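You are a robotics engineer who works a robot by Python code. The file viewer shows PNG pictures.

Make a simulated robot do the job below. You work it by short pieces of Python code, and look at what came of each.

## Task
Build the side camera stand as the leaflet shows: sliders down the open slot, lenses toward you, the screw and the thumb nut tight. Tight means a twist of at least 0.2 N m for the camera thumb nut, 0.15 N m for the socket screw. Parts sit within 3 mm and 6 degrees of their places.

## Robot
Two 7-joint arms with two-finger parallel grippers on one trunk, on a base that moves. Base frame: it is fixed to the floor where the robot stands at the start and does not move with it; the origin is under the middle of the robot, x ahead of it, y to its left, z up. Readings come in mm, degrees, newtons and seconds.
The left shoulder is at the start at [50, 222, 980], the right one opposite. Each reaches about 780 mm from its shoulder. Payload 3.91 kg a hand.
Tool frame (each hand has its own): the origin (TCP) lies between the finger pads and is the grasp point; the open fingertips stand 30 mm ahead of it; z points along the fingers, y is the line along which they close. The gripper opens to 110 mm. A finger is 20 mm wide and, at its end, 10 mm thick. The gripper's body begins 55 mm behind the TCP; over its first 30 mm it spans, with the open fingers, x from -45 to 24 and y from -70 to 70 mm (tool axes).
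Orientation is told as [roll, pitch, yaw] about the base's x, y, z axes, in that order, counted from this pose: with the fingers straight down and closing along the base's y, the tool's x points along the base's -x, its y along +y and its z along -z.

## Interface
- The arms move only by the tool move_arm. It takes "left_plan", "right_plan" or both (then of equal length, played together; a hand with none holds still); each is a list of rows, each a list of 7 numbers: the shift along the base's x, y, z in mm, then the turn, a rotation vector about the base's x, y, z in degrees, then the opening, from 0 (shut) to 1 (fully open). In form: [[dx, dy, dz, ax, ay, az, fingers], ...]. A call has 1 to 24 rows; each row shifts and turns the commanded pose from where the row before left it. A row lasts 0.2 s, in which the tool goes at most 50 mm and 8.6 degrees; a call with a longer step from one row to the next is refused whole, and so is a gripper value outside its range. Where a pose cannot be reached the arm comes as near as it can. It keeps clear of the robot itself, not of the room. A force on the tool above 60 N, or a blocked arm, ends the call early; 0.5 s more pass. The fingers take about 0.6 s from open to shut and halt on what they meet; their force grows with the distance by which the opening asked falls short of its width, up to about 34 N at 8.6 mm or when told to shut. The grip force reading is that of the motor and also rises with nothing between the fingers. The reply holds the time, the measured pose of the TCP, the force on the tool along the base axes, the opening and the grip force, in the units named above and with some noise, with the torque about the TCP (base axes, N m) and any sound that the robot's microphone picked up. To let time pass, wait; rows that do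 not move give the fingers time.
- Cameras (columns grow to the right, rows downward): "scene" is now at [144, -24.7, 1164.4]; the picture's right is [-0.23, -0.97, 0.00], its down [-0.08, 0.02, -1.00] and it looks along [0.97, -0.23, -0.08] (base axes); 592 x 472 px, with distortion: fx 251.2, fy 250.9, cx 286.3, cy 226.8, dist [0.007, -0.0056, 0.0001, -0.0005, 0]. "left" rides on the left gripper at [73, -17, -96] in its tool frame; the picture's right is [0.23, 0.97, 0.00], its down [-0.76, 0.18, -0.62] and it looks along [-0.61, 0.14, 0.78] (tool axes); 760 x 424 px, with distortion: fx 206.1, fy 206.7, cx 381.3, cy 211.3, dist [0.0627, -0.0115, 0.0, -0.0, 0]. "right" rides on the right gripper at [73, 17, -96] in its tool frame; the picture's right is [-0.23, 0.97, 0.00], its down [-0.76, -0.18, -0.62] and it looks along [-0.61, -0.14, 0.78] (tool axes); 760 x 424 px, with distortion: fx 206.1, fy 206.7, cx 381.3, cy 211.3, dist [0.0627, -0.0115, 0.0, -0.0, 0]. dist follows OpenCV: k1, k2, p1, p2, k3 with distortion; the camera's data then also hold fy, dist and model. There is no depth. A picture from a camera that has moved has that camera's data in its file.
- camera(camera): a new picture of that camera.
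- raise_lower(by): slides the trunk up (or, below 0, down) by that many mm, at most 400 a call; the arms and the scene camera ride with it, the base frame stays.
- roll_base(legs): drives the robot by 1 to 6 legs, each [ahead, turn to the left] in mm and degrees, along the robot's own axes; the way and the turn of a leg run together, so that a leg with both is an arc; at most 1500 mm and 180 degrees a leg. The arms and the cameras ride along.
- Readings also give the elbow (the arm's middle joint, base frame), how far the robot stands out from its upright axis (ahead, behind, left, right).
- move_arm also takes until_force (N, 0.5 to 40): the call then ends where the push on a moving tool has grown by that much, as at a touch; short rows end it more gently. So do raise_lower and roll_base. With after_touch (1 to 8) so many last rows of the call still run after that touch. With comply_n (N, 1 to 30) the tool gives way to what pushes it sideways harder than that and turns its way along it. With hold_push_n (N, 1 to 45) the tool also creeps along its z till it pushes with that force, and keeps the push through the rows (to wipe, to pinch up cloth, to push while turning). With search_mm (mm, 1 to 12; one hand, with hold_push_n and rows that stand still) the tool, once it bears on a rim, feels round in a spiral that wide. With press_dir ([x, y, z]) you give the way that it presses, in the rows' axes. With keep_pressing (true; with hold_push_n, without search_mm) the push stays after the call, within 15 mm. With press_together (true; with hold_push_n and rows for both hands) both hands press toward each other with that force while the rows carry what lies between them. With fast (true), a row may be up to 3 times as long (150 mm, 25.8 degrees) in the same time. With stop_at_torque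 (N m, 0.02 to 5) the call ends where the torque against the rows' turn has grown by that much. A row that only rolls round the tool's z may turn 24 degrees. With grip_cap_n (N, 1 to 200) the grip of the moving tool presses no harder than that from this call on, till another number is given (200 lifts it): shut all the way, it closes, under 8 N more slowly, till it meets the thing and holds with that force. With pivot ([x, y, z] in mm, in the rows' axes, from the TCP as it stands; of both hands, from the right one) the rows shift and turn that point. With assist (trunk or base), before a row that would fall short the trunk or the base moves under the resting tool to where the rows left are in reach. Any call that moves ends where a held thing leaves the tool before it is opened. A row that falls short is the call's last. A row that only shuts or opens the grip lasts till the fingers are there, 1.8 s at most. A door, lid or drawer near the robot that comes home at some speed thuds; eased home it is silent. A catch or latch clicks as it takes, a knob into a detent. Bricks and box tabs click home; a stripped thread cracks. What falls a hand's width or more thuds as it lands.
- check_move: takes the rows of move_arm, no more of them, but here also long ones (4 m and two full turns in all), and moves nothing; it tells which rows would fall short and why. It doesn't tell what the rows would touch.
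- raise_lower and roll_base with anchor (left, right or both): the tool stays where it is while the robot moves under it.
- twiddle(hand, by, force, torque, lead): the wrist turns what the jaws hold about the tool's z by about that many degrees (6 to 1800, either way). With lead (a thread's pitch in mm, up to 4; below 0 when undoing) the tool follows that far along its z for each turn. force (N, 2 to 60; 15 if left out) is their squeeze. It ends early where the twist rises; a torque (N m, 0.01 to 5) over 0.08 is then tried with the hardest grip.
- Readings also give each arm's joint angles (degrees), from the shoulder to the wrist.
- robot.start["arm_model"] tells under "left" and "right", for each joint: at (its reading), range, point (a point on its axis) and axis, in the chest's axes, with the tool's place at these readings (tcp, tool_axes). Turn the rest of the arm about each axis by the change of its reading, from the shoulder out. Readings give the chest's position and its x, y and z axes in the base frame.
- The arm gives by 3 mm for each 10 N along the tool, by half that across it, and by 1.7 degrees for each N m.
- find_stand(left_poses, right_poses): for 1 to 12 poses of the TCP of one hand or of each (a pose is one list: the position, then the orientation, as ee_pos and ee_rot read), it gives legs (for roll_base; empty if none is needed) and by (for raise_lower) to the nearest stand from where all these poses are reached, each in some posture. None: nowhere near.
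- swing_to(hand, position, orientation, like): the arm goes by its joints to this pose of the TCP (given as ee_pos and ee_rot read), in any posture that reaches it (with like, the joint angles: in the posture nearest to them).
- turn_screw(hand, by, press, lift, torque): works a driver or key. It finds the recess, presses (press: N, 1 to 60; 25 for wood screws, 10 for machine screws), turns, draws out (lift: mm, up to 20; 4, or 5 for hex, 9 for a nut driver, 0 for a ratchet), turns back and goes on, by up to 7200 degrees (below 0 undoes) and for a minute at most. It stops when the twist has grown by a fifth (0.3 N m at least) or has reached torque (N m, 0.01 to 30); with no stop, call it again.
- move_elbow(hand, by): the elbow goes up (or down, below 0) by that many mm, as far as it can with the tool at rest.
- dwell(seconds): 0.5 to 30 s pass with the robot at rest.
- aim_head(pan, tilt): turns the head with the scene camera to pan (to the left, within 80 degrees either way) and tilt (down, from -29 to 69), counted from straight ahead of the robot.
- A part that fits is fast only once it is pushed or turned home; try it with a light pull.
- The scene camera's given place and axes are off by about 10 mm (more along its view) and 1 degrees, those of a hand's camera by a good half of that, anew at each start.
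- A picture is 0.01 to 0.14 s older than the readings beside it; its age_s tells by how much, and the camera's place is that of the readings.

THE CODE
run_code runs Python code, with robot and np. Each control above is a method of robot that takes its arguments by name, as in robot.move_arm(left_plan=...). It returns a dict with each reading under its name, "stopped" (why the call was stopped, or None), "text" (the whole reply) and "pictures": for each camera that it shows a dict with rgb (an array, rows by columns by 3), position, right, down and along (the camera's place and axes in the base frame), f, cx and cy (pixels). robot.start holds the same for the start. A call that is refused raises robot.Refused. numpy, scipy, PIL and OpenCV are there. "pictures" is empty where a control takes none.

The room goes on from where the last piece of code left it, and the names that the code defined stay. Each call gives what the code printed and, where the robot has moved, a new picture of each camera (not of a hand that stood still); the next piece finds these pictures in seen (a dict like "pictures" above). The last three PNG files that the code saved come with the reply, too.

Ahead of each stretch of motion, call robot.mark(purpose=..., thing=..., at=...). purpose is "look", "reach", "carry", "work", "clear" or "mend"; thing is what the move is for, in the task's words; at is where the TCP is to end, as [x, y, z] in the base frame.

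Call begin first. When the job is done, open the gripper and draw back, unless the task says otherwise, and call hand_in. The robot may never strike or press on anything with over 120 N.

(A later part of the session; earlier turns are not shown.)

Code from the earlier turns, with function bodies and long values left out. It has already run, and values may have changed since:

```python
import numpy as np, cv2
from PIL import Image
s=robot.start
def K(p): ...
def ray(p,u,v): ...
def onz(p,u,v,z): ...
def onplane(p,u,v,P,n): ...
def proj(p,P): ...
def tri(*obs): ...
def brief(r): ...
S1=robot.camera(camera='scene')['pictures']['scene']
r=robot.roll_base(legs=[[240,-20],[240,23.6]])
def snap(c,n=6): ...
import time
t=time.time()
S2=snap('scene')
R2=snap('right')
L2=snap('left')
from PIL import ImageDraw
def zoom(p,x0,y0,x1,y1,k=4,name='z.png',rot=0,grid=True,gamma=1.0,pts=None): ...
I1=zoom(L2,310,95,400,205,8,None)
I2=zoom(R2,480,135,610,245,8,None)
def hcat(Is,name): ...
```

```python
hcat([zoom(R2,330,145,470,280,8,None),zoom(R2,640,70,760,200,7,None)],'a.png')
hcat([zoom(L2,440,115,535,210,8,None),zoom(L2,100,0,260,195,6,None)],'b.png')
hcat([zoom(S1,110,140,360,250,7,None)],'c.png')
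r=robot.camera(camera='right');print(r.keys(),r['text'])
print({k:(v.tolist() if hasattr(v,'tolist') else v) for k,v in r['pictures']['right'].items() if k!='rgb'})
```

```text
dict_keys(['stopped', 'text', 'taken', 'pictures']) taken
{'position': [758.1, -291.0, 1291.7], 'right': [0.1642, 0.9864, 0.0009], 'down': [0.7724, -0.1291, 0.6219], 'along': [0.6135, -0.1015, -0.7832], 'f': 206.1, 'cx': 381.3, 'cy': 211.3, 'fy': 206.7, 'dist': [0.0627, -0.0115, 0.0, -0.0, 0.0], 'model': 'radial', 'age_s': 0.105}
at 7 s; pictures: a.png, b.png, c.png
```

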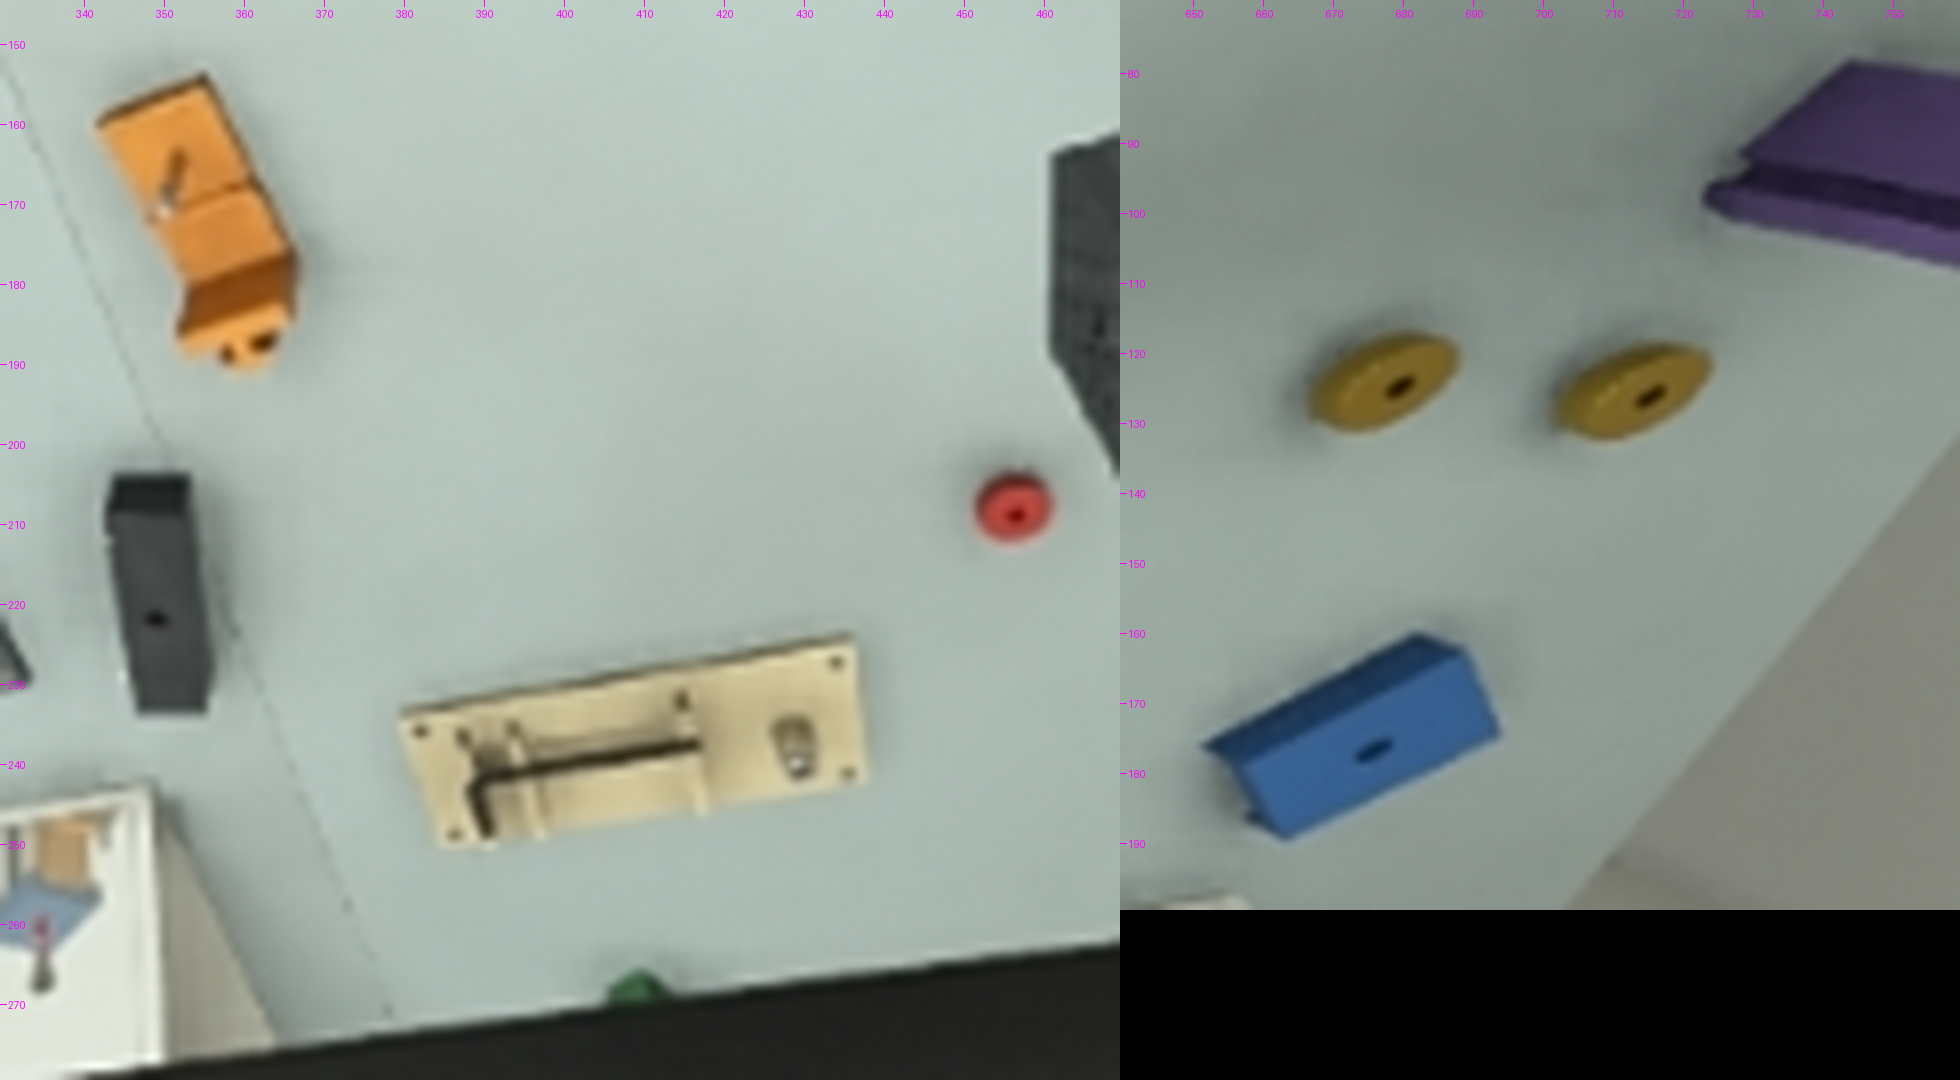

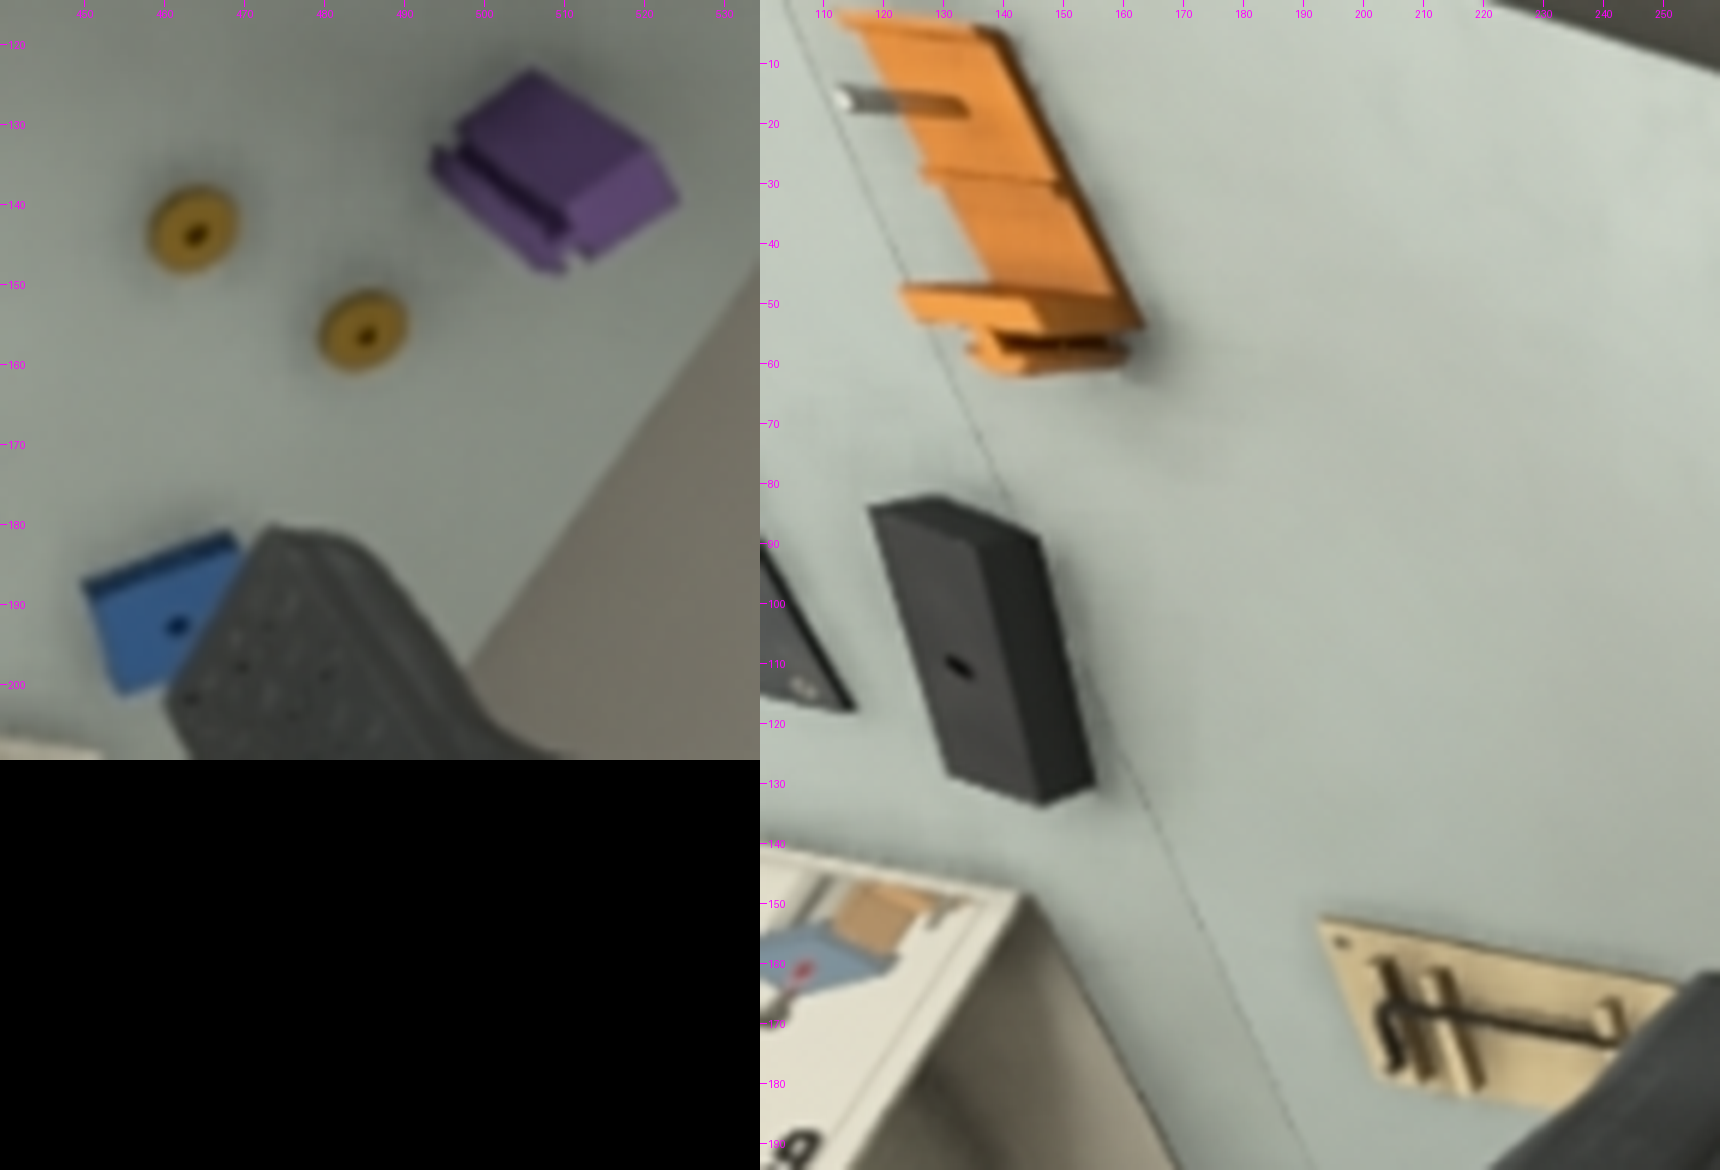

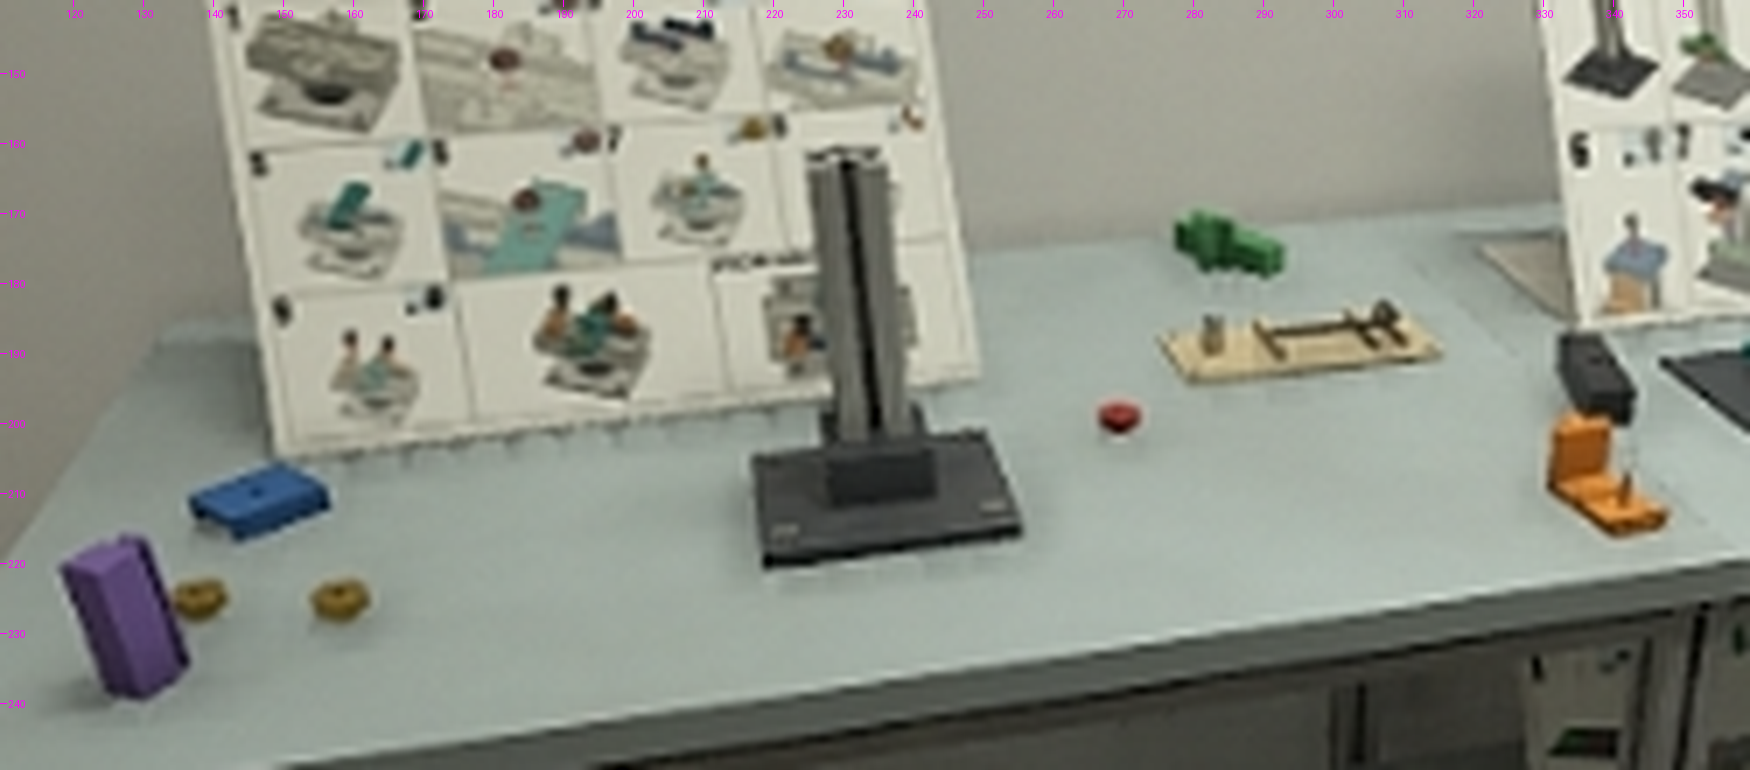

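```python
from scipy.spatial.transform import Rotation as Rot
from scipy.optimize import least_squares
PIC={'S1':('scene',S1),'S2':('scene',S2),'R2':('right',R2),'L2':('left',L2)}
OBS={}
def ob(pic,**kw):
    for k,v in kw.items(): OBS[(pic,k)]=v
ob('S2',hole=(214.2,223.7),bFL=(198.4,313.4),bFR=(250.6,304.9),bBL=(201.9,281.4),bBR=(246.9,275.2),g1=(49.3,331.7),g2=(83.4,334.1),blue=(81.1,290.2),red=(282.5,267.8),cam=(391.9,256.9),tFL=(299.8,253),tBL=(294.7,241.5),tFR=(351,246.5),stud=(411,299.3),screw=(303.8,240.3),mat=(403.5,252.7))
ob('L2',hole=(340,185.8),bFL=(377.4,127),bFR=(329.2,115.8),bBL=(369.8,165.7),bBR=(327.4,157.2),g1=(485.3,156.5),g2=(464,143.9),blue=(461.7,192.7),cam=(132.6,110.6),tFR=(196.4,156.6),stud=(113.2,16),mat=(115.8,118))
ob('R2',hole=(575.6,233.6),bFL=(553.8,153),bFR=(499.1,164.5),g1=(715.3,126.1),g2=(679.5,124.8),blue=(675.7,176.7),red=(456.5,208.9),cam=(349,221.9),tFL=(434,227.3),tBL=(435.5,241.1),tFR=(382,235.8),tBR=(386.3,248.7),stud=(350,170.6),screw=(429.3,240),mat=(333.6,229.8))
ob('S1',g1=(137.8,223.7),g2=(158.1,223.6),blue=(146.3,209.8),red=(269.3,198.2),bFL=(221.6,215.1),bFR=(251.3,211.7))
CAL={c:np.zeros(6) for c in('scene','left','right')};PN={};PT={}
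def cal(p,c,extra=None,cc=None):
    x=(CAL[c] if cc is None else cc)
    if extra is not None:x=x+extra
    R=np.array([p['right'],p['down'],p['along']]).T
    U,_,V=np.linalg.svd(R);R=U@V
    q=dict(p);q['position']=np.array(p['position'])+R@x[:3]
    R=R@Rot.from_rotvec(np.radians(x[3:6])).as_matrix()
    q['right'],q['down'],q['along']=R.T
    return q
EXTRA=[]
def BA(verbose=True,pn=(.4,.06)):
    names=sorted({k for _,k in OBS if sum(1 for _,k2 in OBS if k2==k)>=2})
    pics=list(PIC);cams=['scene','left','right']
    X0=[PT[n] if n in PT else tri(*[(PIC[p][1],*OBS[(p,k)][:2]) for p,k in OBS if k==n])[0] for n in names]
    x0=np.concatenate([np.concatenate([CAL[c] for c in cams]),np.zeros(6*len(pics)),np.ravel(X0)])
    sig={'scene':[7,7,10,.7,.7,.7],'left':[3.5,3.5,5,.4,.4,.4],'right':[3.5,3.5,5,.4,.4,.4]}
    def unpack(x):
        return ({c:x[6*i:6*i+6] for i,c in enumerate(cams)},{p:x[18+6*i:24+6*i] for i,p in enumerate(pics)},{n:x[18+6*len(pics)+3*i:][:3] for i,n in enumerate(names)})
    def res(x,show=False):
        C,N,P=unpack(x);r=[]
        for c in cams:r+=list(C[c]/sig[c])
        for p in pics:
            c,im=PIC[p]
            r+=list(N[p]/(np.array([pn[0]]*3+[pn[1]]*3)*(2 if c=='scene' else 1)))
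            q=cal(im,c,N[p],C[c]);ks=[k for pp,k in OBS if pp==p and k in P]
            if not ks: continue
            e=proj(q,[P[k] for k in ks])-np.array([OBS[(p,k)][:2] for k in ks])
            w=np.array([OBS[(p,k)][2] if len(OBS[(p,k)])>2 else .3 for k in ks])
            r+=list((e/w[:,None]).ravel())
            if show:print(p,'rms %.2f'%np.sqrt((e**2).mean()),[(k,np.round(v,1).tolist()) for k,v in zip(ks,e) if abs(v).max()>.8])
        for f in EXTRA:r+=list(f(C,P))
        return np.array(r)
    o=least_squares(res,x0,loss='soft_l1',f_scale=2.,x_scale='jac')
    C,N,P=unpack(o.x);CAL.update(C);PN.update(N);PT.update(P)
    sd=np.sqrt(np.diag(np.linalg.inv(o.jac.T@o.jac)));Cs,_,Ps=unpack(sd)
    if verbose:
        res(o.x,True)
        for c in cams:print(c,np.round(C[c],2).tolist(),'+-',np.round(Cs[c],2).tolist())
        for n in names:print(n,P[n],'+-',Ps[n])
def Q(n): return cal(PIC[n][1],PIC[n][0],PN.get(n))
BA()
```

```text
S1 rms 0.13 []
S2 rms 0.12 []
R2 rms 0.10 []
L2 rms 0.10 []
scene [-11.07, -11.31, -6.17, -0.17, -0.34, -0.27] +- [3.29, 3.69, 4.04, 0.24, 0.23, 0.29]
left [-5.16, 0.36, 5.8, -0.74, -0.13, 0.24] +- [3.22, 2.84, 4.05, 0.34, 0.26, 0.26]
right [0.68, -3.75, -4.22, -0.04, 0.03, -0.43] +- [2.97, 3.04, 4.0, 0.27, 0.27, 0.26]
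bBL [1108.2   66.6  835.6] +- [4.9 4.1 5.5]
bBR [1116.8  -44.4  835.2] +- [4.9 3.9 5.6]
bFL [1007.4   59.1  835.3] +- [4.2 3.9 5.1]
bFR [1016.   -52.2  835.1] +- [4.2 3.8 5.1]
blue [1117.1  347.4  834.4] +- [5.  4.8 5.5]
cam [1129.3 -446.   843.5] +- [5.4 4.6 6.1]
g1 [1001.4  346.1  834.5] +- [4.6 4.6 5.3]
g2 [986.7 276.1 834.6] +- [4.4 4.4 5.2]
hole [1072.3    8.  1016.7] +- [4.  3.5 4.4]
mat [1172.4 -510.1  819.9] +- [6.  5.2 6.6]
red [1139.2 -139.1  830.7] +- [5.2 3.9 5.7]
screw [1238.6 -217.9  846.5] +- [6.3 4.  6.1]
stud [ 962.4 -398.1  860.1] +- [4.4 4.1 5.7]
tBL [1269.9 -195.   824.3] +- [6.5 4.1 6.2]
tFL [1206.9 -199.7  824.6] +- [5.9 4.  6. ]
tFR [1219.8 -363.5  824.1] +- [5.8 4.4 6.1]
at 7 s; pictures: none, as the robot has not moved
```

```python
S,Rr,Ll,Sa=Q('S2'),Q('R2'),Q('L2'),Q('S1')
print('green',tri((S,317.8,216),(Sa,292.7,175)),onz(S,314,222.5,820),onz(S,296,214,820),onz(S,302,220.3,820),onz(Rr,409.5,265.7,820))
print('edge',onz(Ll,571,97,820),onz(Ll,260,11.5,820),onz(S,0,421,820),onz(S,300,361,820),onz(S,440,332,820),onz(S,590,302,820))
print('back',onz(S,270,212,820),onz(S,370,202,820))
print('leaf',tri((S,383.3,241.8),(Ll,143.8,148.3),(Rr,348,242.5)),tri((S,374.7,148.5),(Ll,62.5,275)),onz(S,492.5,228,820))
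print('gleaf',onz(S,93.5,275.8,820),onz(S,252.5,253.3,820),tri((S,80.5,162),(Rr,748,331)))
print('purple',tri((S,20,376.3),(Ll,506,123),(Rr,743.8,78.3)),tri((S,15.6,341.5),(Ll,510,140.3)))
print('legs',onz(S,368,466,0),onz(S,549,408,0))
print('shelf',onz(S,365,406,310),onz(S,110,468,310))
def rect(q,c,z=None,half=60,k=8,yaw=0,name=None,gamma=1.0,grid=10,ax=None):
    # picture up = local +x, picture left = local +y
    c=np.array(c,float)
    if z is not None:c=np.array([c[0],c[1],z])
    if ax is None:
        a=np.radians(yaw);ex=np.array([np.cos(a),np.sin(a),0]);ey=np.array([-np.sin(a),np.cos(a),0])
    else: ex,ey=map(np.array,ax)
    n=int(2*half*k);g=half-(np.arange(n)+.5)/k
    P=c+g[:,None,None]*ex+g[None,:,None]*ey
    C=(P-q['position'])@np.array([q['right'],q['down'],q['along']]).T
    x=C[...,0]/C[...,2];y=C[...,1]/C[...,2];r2=x*x+y*y;k1,k2,p1,p2,k3=q['dist'];f=1+k1*r2+k2*r2**2
    u=q['f']*(x*f+2*p1*x*y+p2*(r2+2*x*x))+q['cx'];v=q['fy']*(y*f+p1*(r2+2*y*y)+2*p2*x*y)+q['cy']
    im=cv2.remap(q['rgb'],u.astype(np.float32),v.astype(np.float32),cv2.INTER_CUBIC)
    im=(255*(im/255.)**gamma).astype(np.uint8)
    I=Image.fromarray(im);D=ImageDraw.Draw(I)
    if grid:
        m=int(half//grid)*grid
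        for i in range(-m,m+1,grid):
            t=(half-i)*k;D.text((t-6,2),str(i),fill=(255,0,255));D.text((2,t-5),str(i),fill=(255,0,255))
            for j in range(-m,m+1,grid):
                w=(half-j)*k;D.line([t-2,w,t+2,w],fill=(255,0,255));D.line([t,w-2,t,w+2],fill=(255,0,255))
    if name:I.save(name)
    return I
hcat([rect(q,PT['hole'],half=30,k=10,yaw=4.4) for q in(Ll,Rr,S)],'a.png')
```

```text
green (array([1415.3, -305.7,  832.4]), [0.4, 0.4]) [1390.5 -286.6  820. ] [1465.7 -232.8  820. ] [1412.7 -246.3  820. ] [1391.2 -288.2  820. ]
edge [839.3 449.  820. ] [ 887.1 -190.4  820. ] [849.6 331.5 820. ] [ 882.4 -140.   820. ] [ 904.3 -438.   820. ] [ 929.7 -843.7  820. ]
back [1496.2 -134.2  820. ] [1533.  -564.6  820. ]
leaf (array([1236.5, -479.7,  820. ]), [1.3, 0.6, 0.8]) (array([1390.5, -471.2, 1079.7]), [0.5, 0.5]) [1267.7 -900.3  820. ]
gleaf [1187.2  358.6  820. ] [1230.8  -60.1  820. ] (array([1332.5,  366. , 1084.9]), [2.0, 2.0])
purple (array([920.2, 350.4, 821.5]), [0.1, 0.1, 0.0]) (array([940. , 339.5, 887.9]), [0.8, 0.8])
legs [ 931.6 -436.8    0. ] [ 1003.4 -1325.3     0. ]
shelf [1002.4 -402.5  310. ] [949.3 384.3 310. ]
at 7 s; pictures: a.png
```

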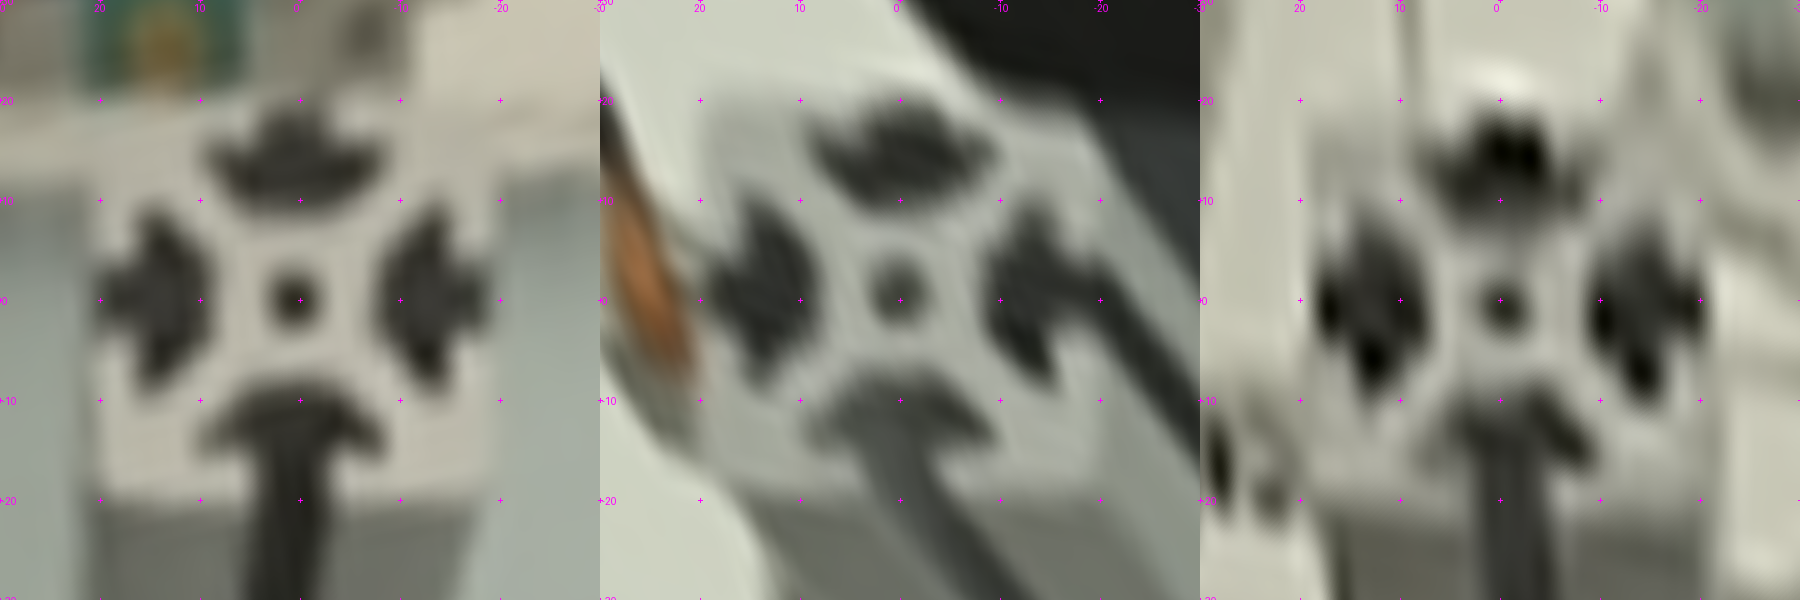

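```python
AM=s['arm_model'];R0m=np.diag([-1.,1,-1])
def Rz(a):return Rot.from_euler('z',a,degrees=True).as_matrix()
def Ry(a):return Rot.from_euler('y',a,degrees=True).as_matrix()
def Rx(a):return Rot.from_euler('x',a,degrees=True).as_matrix()
def rpy2R(e):return Rot.from_euler('xyz',e,degrees=True).as_matrix()@R0m
def R2rpy(R):return Rot.from_matrix(R@R0m).as_euler('xyz',degrees=True)
def ori(az,tilt=0,roll=0):
    # fingers point to azimuth az, tilt from straight down; roll 0: camera behind/below, 180: camera ahead/above
    return Rz(az)@Ry(-tilt)@Rz(roll)@R0m
def fk(h,q):
    m=AM[h];R=np.eye(3);t=np.zeros(3);pts=[];axs=[]
    for i in range(7):
        a=np.array(m['axis'][i]);a=a/np.linalg.norm(a);p=np.array(m['point'][i])
        pts.append(R@p+t);axs.append(R@a)
        Ri=cv2.Rodrigues(a*np.radians(q[i]-m['at'][i]))[0]
        t=R@(p-Ri@p)+t;R=R@Ri
    return R@np.array(m['tcp'])+t,R@np.array(m['tool_axes']).T,np.array(pts),np.array(axs)
def ik(h,P,R,base,q0,it=80,center=.02):
    B=Rz(base[3]);P=B.T@(np.array(P)-np.array(base[:3]));R=B.T@R
    lo,hi=np.array(AM[h]['range']).T;q=np.clip(np.array(q0,float),lo,hi)
    for k in range(it):
        p,Rc,pts,axs=fk(h,q)
        e=np.r_[(P-p)/300,cv2.Rodrigues(R@Rc.T)[0].ravel()]
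        if np.linalg.norm(e)<1e-3 and k>10:break
        J=np.vstack([np.cross(axs,p-pts).T/300,axs.T])
        x=(2*q-lo-hi)/(hi-lo);g=-center*x**7*(k<it-15)*5
        free=np.ones(7)
        for _ in range(3):
            Jf=J*free;Ji=Jf.T@np.linalg.inv(Jf@Jf.T+1e-3*np.eye(6))
            dq=Ji@e+(np.diag(free)-Ji@Jf)@g
            bad=((q>=hi-1e-6)&(dq>0))|((q<=lo+1e-6)&(dq<0))
            if not bad.any():break
            free[bad]=0
        dq=np.degrees(dq);dq*=min(1,15/max(abs(dq).max(),1e-9));q=np.clip(q+dq,lo,hi)
    p,Rc,pts,axs=fk(h,q)
    return q,np.linalg.norm(P-p),np.degrees(np.linalg.norm(cv2.Rodrigues(R@Rc.T)[0])),B@pts[3]+base[:3]
qR=[134.4, 53.9, -93.4, 101.8, -55.6, 115.3, -124.9];qL=[130.1, 13.9, -94.2, 56.7, 121.2, -115.2, 48.4]
for nm,P,R in [('top',[1430,-265,855],ori(125)),('top2',[1430,-265,855],ori(-55)),('B up',[1395,-300,845],ori(35,45,180)),('B dn',[1395,-300,845],ori(35,35,0)),('fw',[1395,-300,845],ori(10,60,180))]:
    r=robot.find_stand(right_poses=[list(P)+list(R2rpy(R))]);print(nm,r['text'])
print(tri((S,340.3,234.8),(Rr,390.3,248.7),(Ll,204.7,178)),tri((S,343,240),(Rr,389,242.3),(Ll,203,167.3)),tri((S,316.2,243.5),(Rr,416.8,237.5)))
hcat([zoom(S2,288,200,326,230,24,None),zoom(S1,270,163,300,186,24,None)],'a.png')
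```

```text
top legs: None
by: None
top2 legs: None
by: None
B up legs: [[0.0, -45.0], [212.1, 0.0], [0.0, 105.0]]
by: 0.0
B dn legs: [[0.0, -45.0], [212.1, 0.0], [0.0, 105.0]]
by: -100.0
fw legs: [[150.0, 0.0], [0.0, 30.0]]
by: -100.0
(array([1267.8, -344. ,  840. ]), [1.5, 1.2, 2.7]) (array([1237. , -343.2,  839. ]), [1.5, 0.5, 1.1]) (array([1230.5, -254.9,  837.5]), [0.4, 0.4])
at 7 s; pictures: scene, a.png
```

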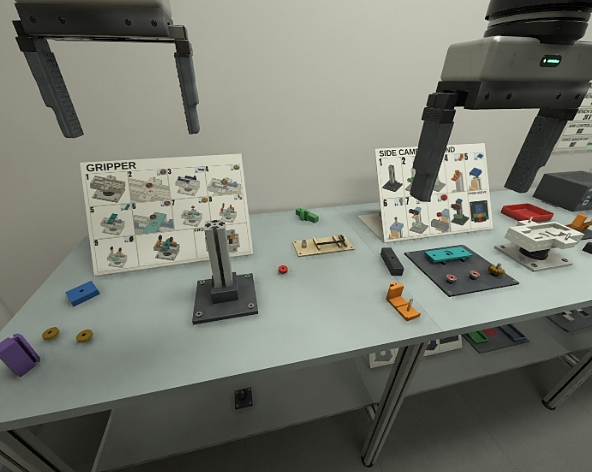

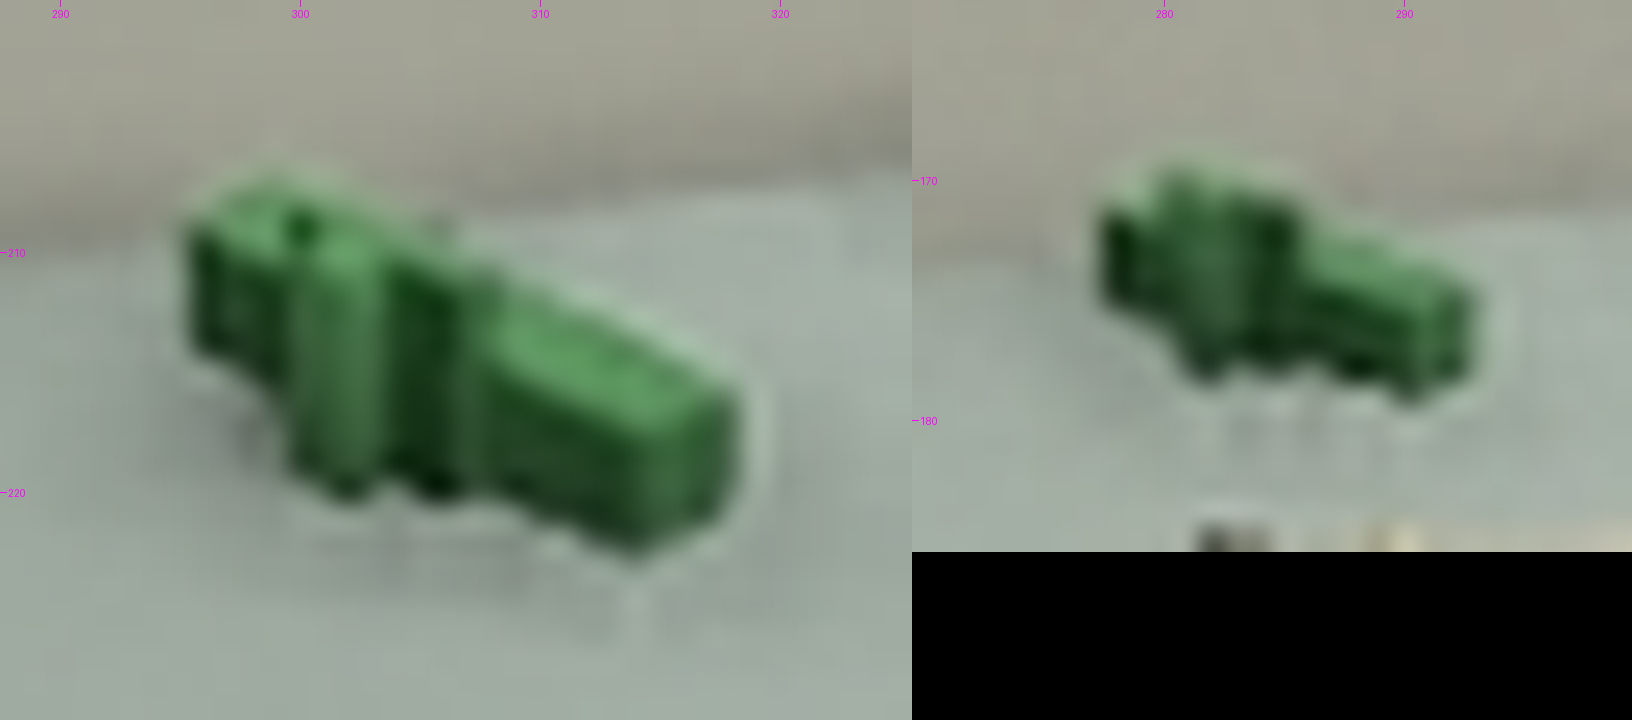

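```python
rng=np.random.default_rng(0)
def bestik(h,P,R,base,n=8,q0=None):
    lo,hi=np.array(AM[h]['range']).T;out=[]
    for i in range(n):
        q,ep,er,el=ik(h,P,R,base,q0 if(i==0 and q0 is not None) else rng.uniform(lo,hi))
        if ep<2 and er<1: out.append((round(float(np.minimum(q-lo,hi-q).min())),np.round(q).astype(int).tolist(),np.round(el).astype(int).tolist()))
    return sorted(out,reverse=True)
def dirv(a):return np.array([np.cos(np.radians(a)),np.sin(np.radians(a)),0])
Z=np.array([0,0,1.])
for base in([620,-40,1120,30],[620,-40,1200,35],[620,-100,1120,30],[620,0,1180,45]):
  print(base)
  for t in(28,40):
    R1=ori(35.5,t);P1=np.array([1434,-268,829.])-31*dirv(35.5)-30*R1[:,2]
    R2_=ori(-85.6,t);c=PT['hole']-30*dirv(4.4)+31*dirv(94.4)
    P2=np.r_[c[:2],1040]-30*R2_[:,2];P3=np.r_[c[:2],870]-30*R2_[:,2]
    for nm,P,R in(('pick',P1,R1),('top',P2,R2_),('bot',P3,R2_)):
        print('  ',t,nm,bestik('right',P,R,np.array(base,float),q0=qR)[:1])
```

```text
[620, -40, 1120, 30]
   28 pick [(24, [56, 44, 3, 31, -140, 75, 134], [1040, -295, 1017])]
   28 top [(12, [129, 15, -121, 89, -54, 103, -6], [1007, -142, 1295])]
   28 bot [(24, [107, 15, -123, 92, -71, 90, 3], [1049, -118, 1195])]
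   40 pick [(43, [44, 60, -29, 45, 87, -55, -41], [1006, -366, 1019])]
   40 top [(4, [127, 6, -126, 81, -53, 111, -9], [995, -98, 1288])]
   40 bot [(16, [104, 6, -126, 82, -68, 99, 1], [1034, -74, 1180])]
[620, -40, 1200, 35]
   28 pick [(16, [63, 57, -87, 18, -51, 51, 126], [1056, -296, 1118])]
   28 top [(19, [120, 22, -123, 98, -62, 96, 3], [1048, -131, 1332])]
   28 bot [(22, [96, 20, -125, 92, -81, 85, 8], [1072, -102, 1218])]
   40 pick [(32, [40, 63, -49, 34, 117, -42, -56], [1023, -345, 1096])]
   40 top [(11, [118, 14, -126, 90, -59, 104, 1], [1037, -86, 1326])]
   40 bot [(20, [93, 11, -127, 81, -76, 94, 5], [1055, -59, 1203])]
[620, -100, 1120, 30]
   28 pick [(38, [63, 54, -53, 40, 82, -62, -28], [1039, -383, 1046])]
   28 top [(9, [125, 3, -121, 73, -52, 106, -10], [992, -142, 1281])]
   28 bot [(23, [104, 4, -123, 76, -67, 92, -1], [1028, -123, 1183])]
   40 pick [(51, [67, 65, -80, 53, 108, -39, -30], [1020, -428, 1068])]
   40 top [(0, [122, -5, -126, 63, -52, 115, -14], [975, -100, 1265])]
   40 bot [(12, [100, -5, -126, 63, -65, 103, -5], [1005, -83, 1161])]
[620, 0, 1180, 45]
   28 pick [(16, [55, 52, 95, 25, 148, 72, 103], [1083, -198, 1081])]
   28 top [(14, [128, 45, -126, 116, -64, 101, 9], [1082, -135, 1308])]
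   28 bot [(20, [101, 43, -127, 112, -85, 86, 15], [1108, -97, 1211])]
   40 pick [(33, [40, 47, 87, 35, 1, -76, -81], [1063, -199, 1038])]
   40 top [(9, [126, 36, -130, 109, -60, 106, 9], [1075, -86, 1317])]
   40 bot [(18, [98, 33, -129, 103, -79, 93, 15], [1100, -47, 1205])]
at 7 s; pictures: none, as the robot has not moved
```

```python
LOG={'left':[],'right':[]}
def camR(p):
    R=np.array([p['right'],p['down'],p['along']]).T;U,_,V=np.linalg.svd(R);return U@V
def logr(r,pics=None):
    global LAST
    LAST=r
    for h in('left','right'):
        p=(pics or {}).get(h) or robot.camera(camera=h)['pictures'][h]
        R=rpy2R(r[h+'_ee_rot']);Rc=camR(p)
        LOG[h].append((Rc.T@(np.array(r[h+'_ee_pos'])-p['position']),Rc.T@R))
    return r
logr(s,s['pictures'])
robot.mark(purpose="reach",thing="green slider",at=[1040,-70,1197])
r=robot.roll_base(legs=[[155,26.5]]);logr(r);print(r['text'])
r=robot.aim_head(pan=-42,tilt=33);logr(r)
S3=snap('scene');R3=snap('right');L3=snap('left')
for h in LOG:
    for t,R in LOG[h]:print(h,-R.T@t,np.round(Rot.from_matrix(R.T).as_euler('ZYZ',degrees=True),2).tolist())
```

```text
time: 9.0
left_ee_pos: [965.3, 280.3, 1249.4]
left_ee_rot: [0.0, -0.1, 30.1]
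left_wrist_force: [0.9, 0.1, 0.2]
left_moment: [0.0, 0.0, -0.01]
left_finger_gap: 110.1
left_grasp_force: 0.0
left_joint angles: [130.1, 13.9, -94.1, 56.7, 121.1, -115.3, 48.5]
left_elbow: [717.3, 345.8, 1306.4]
right_ee_pos: [1041.5, -73.5, 1196.8]
right_ee_rot: [0.0, 0.0, 30.0]
right_wrist_force: [-0.4, 0.6, -0.8]
right_moment: [-0.04, 0.0, 0.0]
right_finger_gap: 110.0
right_grasp_force: 0.0
right_joint angles: [134.4, 53.9, -93.3, 101.7, -55.6, 115.3, -124.9]
right_elbow: [1003.7, -327.8, 1252.8]
trunk travel left (down, up): [-362.0, 121.0]
robot x, y, heading: [615.3, -30.6, 30.2]
stands out: [507.0, 293.0, 340.0, 514.0]
chest position: [613.9, -31.6, 1118.6]
chest axes: [[0.8659, 0.5003, -0.0003], [-0.5003, 0.8659, -0.0001], [0.0002, 0.0003, 1.0]]
head pan, tilt: [-11.9, 30.1]
left [ 72.1 -15.7 -97.1] [166.72, 38.45, -89.87]
left [ 72.6 -17.  -96.7] [166.9, 38.44, -90.01]
left [ 72.6 -16.8 -96.6] [166.99, 38.45, -90.02]
right [ 73.   16.1 -96.3] [-166.94, 38.5, -89.94]
right [ 72.3  16.6 -95.6] [-166.95, 38.57, -89.96]
right [ 72.2  16.5 -95.7] [-166.98, 38.58, -89.94]
at 10 s; pictures: scene, right, left
```

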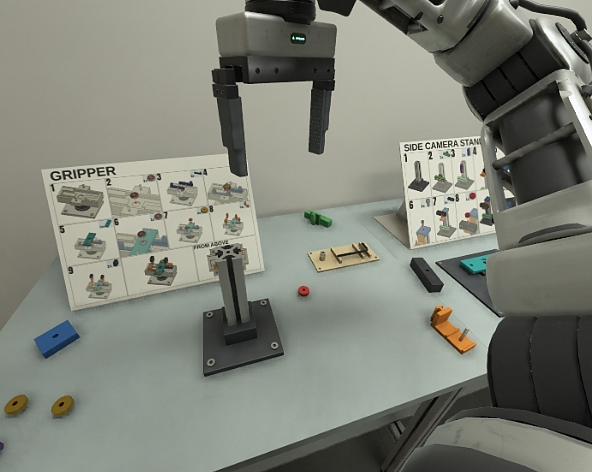

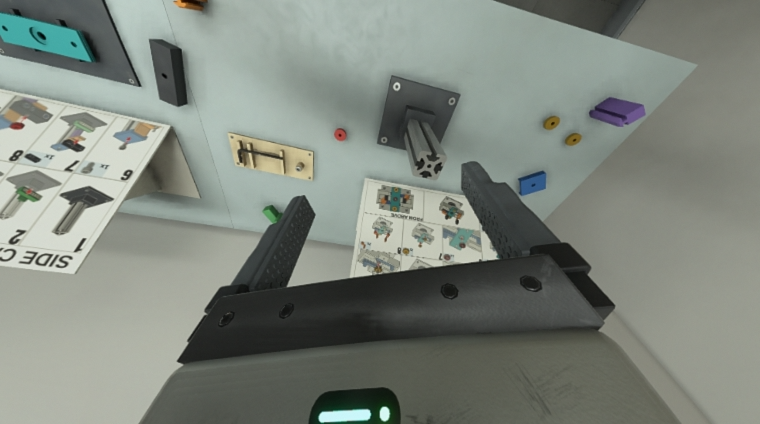

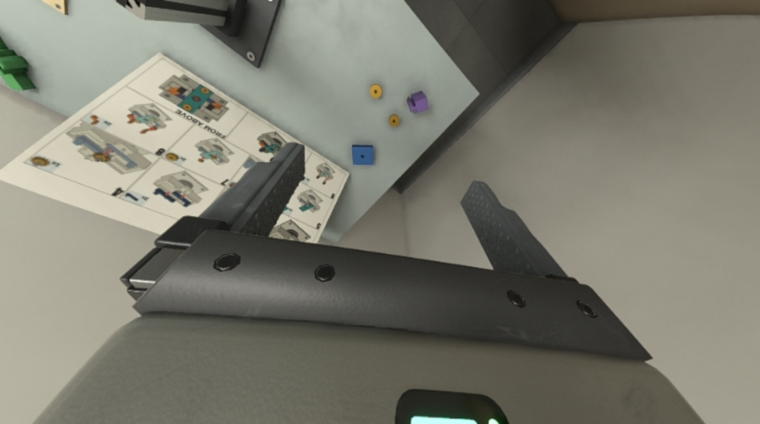

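```python
BLOB={'hole':2.6,'bFL':2.5,'bFR':2.5,'bBL':2.5,'bBR':2.5,'g1':3,'g2':3,'blue':3.5,'red':2.5,'cam':3.5,'tFL':2.5,'tBL':2.5,'tFR':2.5,'tBR':2.5}
PT.setdefault('tBR',PT['tFR']+PT['tBL']-PT['tFL'])
def blob(q,P,rad,search=4):
    k=5;half=14
    I=rect(q,P,half=half,k=k,grid=0);g=np.array(I).astype(float).mean(2)
    px=np.linalg.norm(P-q['position'])/q['f']*abs(np.dot((P-q['position'])/np.linalg.norm(P-q['position']),q['along']))
    sg=max(rad*.5,px*.4)*k
    d=cv2.GaussianBlur(g,(0,0),sg)-cv2.GaussianBlur(g,(0,0),sg*1.5)
    n=g.shape[0];gg=half-(np.arange(n)+.5)/k
    d[gg[:,None]**2+gg[None,:]**2>search**2]=1e3
    i,j=np.unravel_index(d.argmin(),d.shape)
    D=ImageDraw.Draw(I);D.ellipse([j-1,i-1,j+1,i+1],fill=(255,0,255))
    return proj(q,P+[gg[i],gg[j],0])[0],I,(gg[i],gg[j])
def addpic(name,c,p,keys,search=4):
    PIC[name]=(c,p);q=Q(name);Is=[]
    for k in keys:
        uv,I,d=blob(q,PT[k],BLOB[k],search);OBS[(name,k)]=tuple(uv);ImageDraw.Draw(I).text((2,2),name+' '+k+' %.1f %.1f'%d,fill=(255,0,255));Is.append(I)
    return Is
def montage(Is,name,n=12):
    w,h=Is[0].size;O=Image.new('RGB',(w*min(n,len(Is)),h*((len(Is)-1)//n+1)))
    for i,I in enumerate(Is):O.paste(I,(w*(i%n),h*(i//n)))
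    O.save(name)
Is=addpic('S3','scene',S3,['hole','bFL','bFR','bBL','bBR','g1','g2','blue','red','cam','tFL','tBL','tFR'])
Is+=addpic('R3','right',R3,['hole','bFL','bFR','bBR','g1','g2','blue','red','cam','tFL','tBL','tFR'])
Is+=addpic('L3','left',L3,['bBL','g1','g2','blue','tBL'],6)
montage(Is,'a.png')
BA()
hcat([zoom(L3,0,30,50,100,12,None),zoom(R3,250,195,300,240,12,None),zoom(S3,295,200,345,235,12,None)],'b.png')
hcat([zoom(L3,345,75,440,175,10,None),zoom(R3,220,120,325,195,9,None)],'c.png')
```

```text
S1 rms 0.19 []
S2 rms 0.12 []
R2 rms 0.12 []
L2 rms 0.10 []
S3 rms 0.16 []
R3 rms 0.08 []
L3 rms 0.06 []
scene [-13.46, -9.57, -8.2, -0.03, -0.34, -0.09] +- [1.89, 3.19, 2.55, 0.17, 0.16, 0.17]
left [-3.7, 0.61, 4.67, -0.95, -0.1, 0.45] +- [2.02, 2.51, 3.18, 0.21, 0.18, 0.18]
right [1.67, -5.78, -4.9, -0.16, 0.13, -0.22] +- [2.2, 2.64, 3.26, 0.17, 0.17, 0.16]
bBL [1109.6   69.3  836.1] +- [2.8 2.3 4. ]
bBR [1118.4  -42.2  834.9] +- [3.  2.4 4.1]
bFL [1008.5   62.2  835.7] +- [2.5 2.1 3.9]
bFR [1016.6  -49.6  835.5] +- [2.6 2.2 3.9]
blue [1119.2  350.5  836. ] +- [2.8 2.4 4.1]
cam [1129.1 -444.5  842.7] +- [3.7 3.3 4.3]
g1 [1003.2  350.3  835. ] +- [2.4 2.1 4.1]
g2 [988.3 279.9 835.1] +- [2.3 2.  4. ]
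hole [1073.    10.1 1017.3] +- [2.6 2.2 3.7]
mat [1172.1 -508.6  819.1] +- [4.2 3.7 4.6]
red [1138.6 -137.2  832.1] +- [3.2 2.5 4.1]
screw [1239.  -216.2  847. ] +- [5.  2.9 4.9]
stud [ 962.  -396.1  859. ] +- [3.1 2.9 4.1]
tBL [1270.4 -193.2  825.3] +- [3.7 2.9 4.1]
tFL [1207.  -197.9  825.1] +- [3.6 2.8 4.3]
tFR [1219.6 -361.8  824. ] +- [3.9 3.2 4.4]
at 10 s; pictures: a.png, b.png, c.png
```

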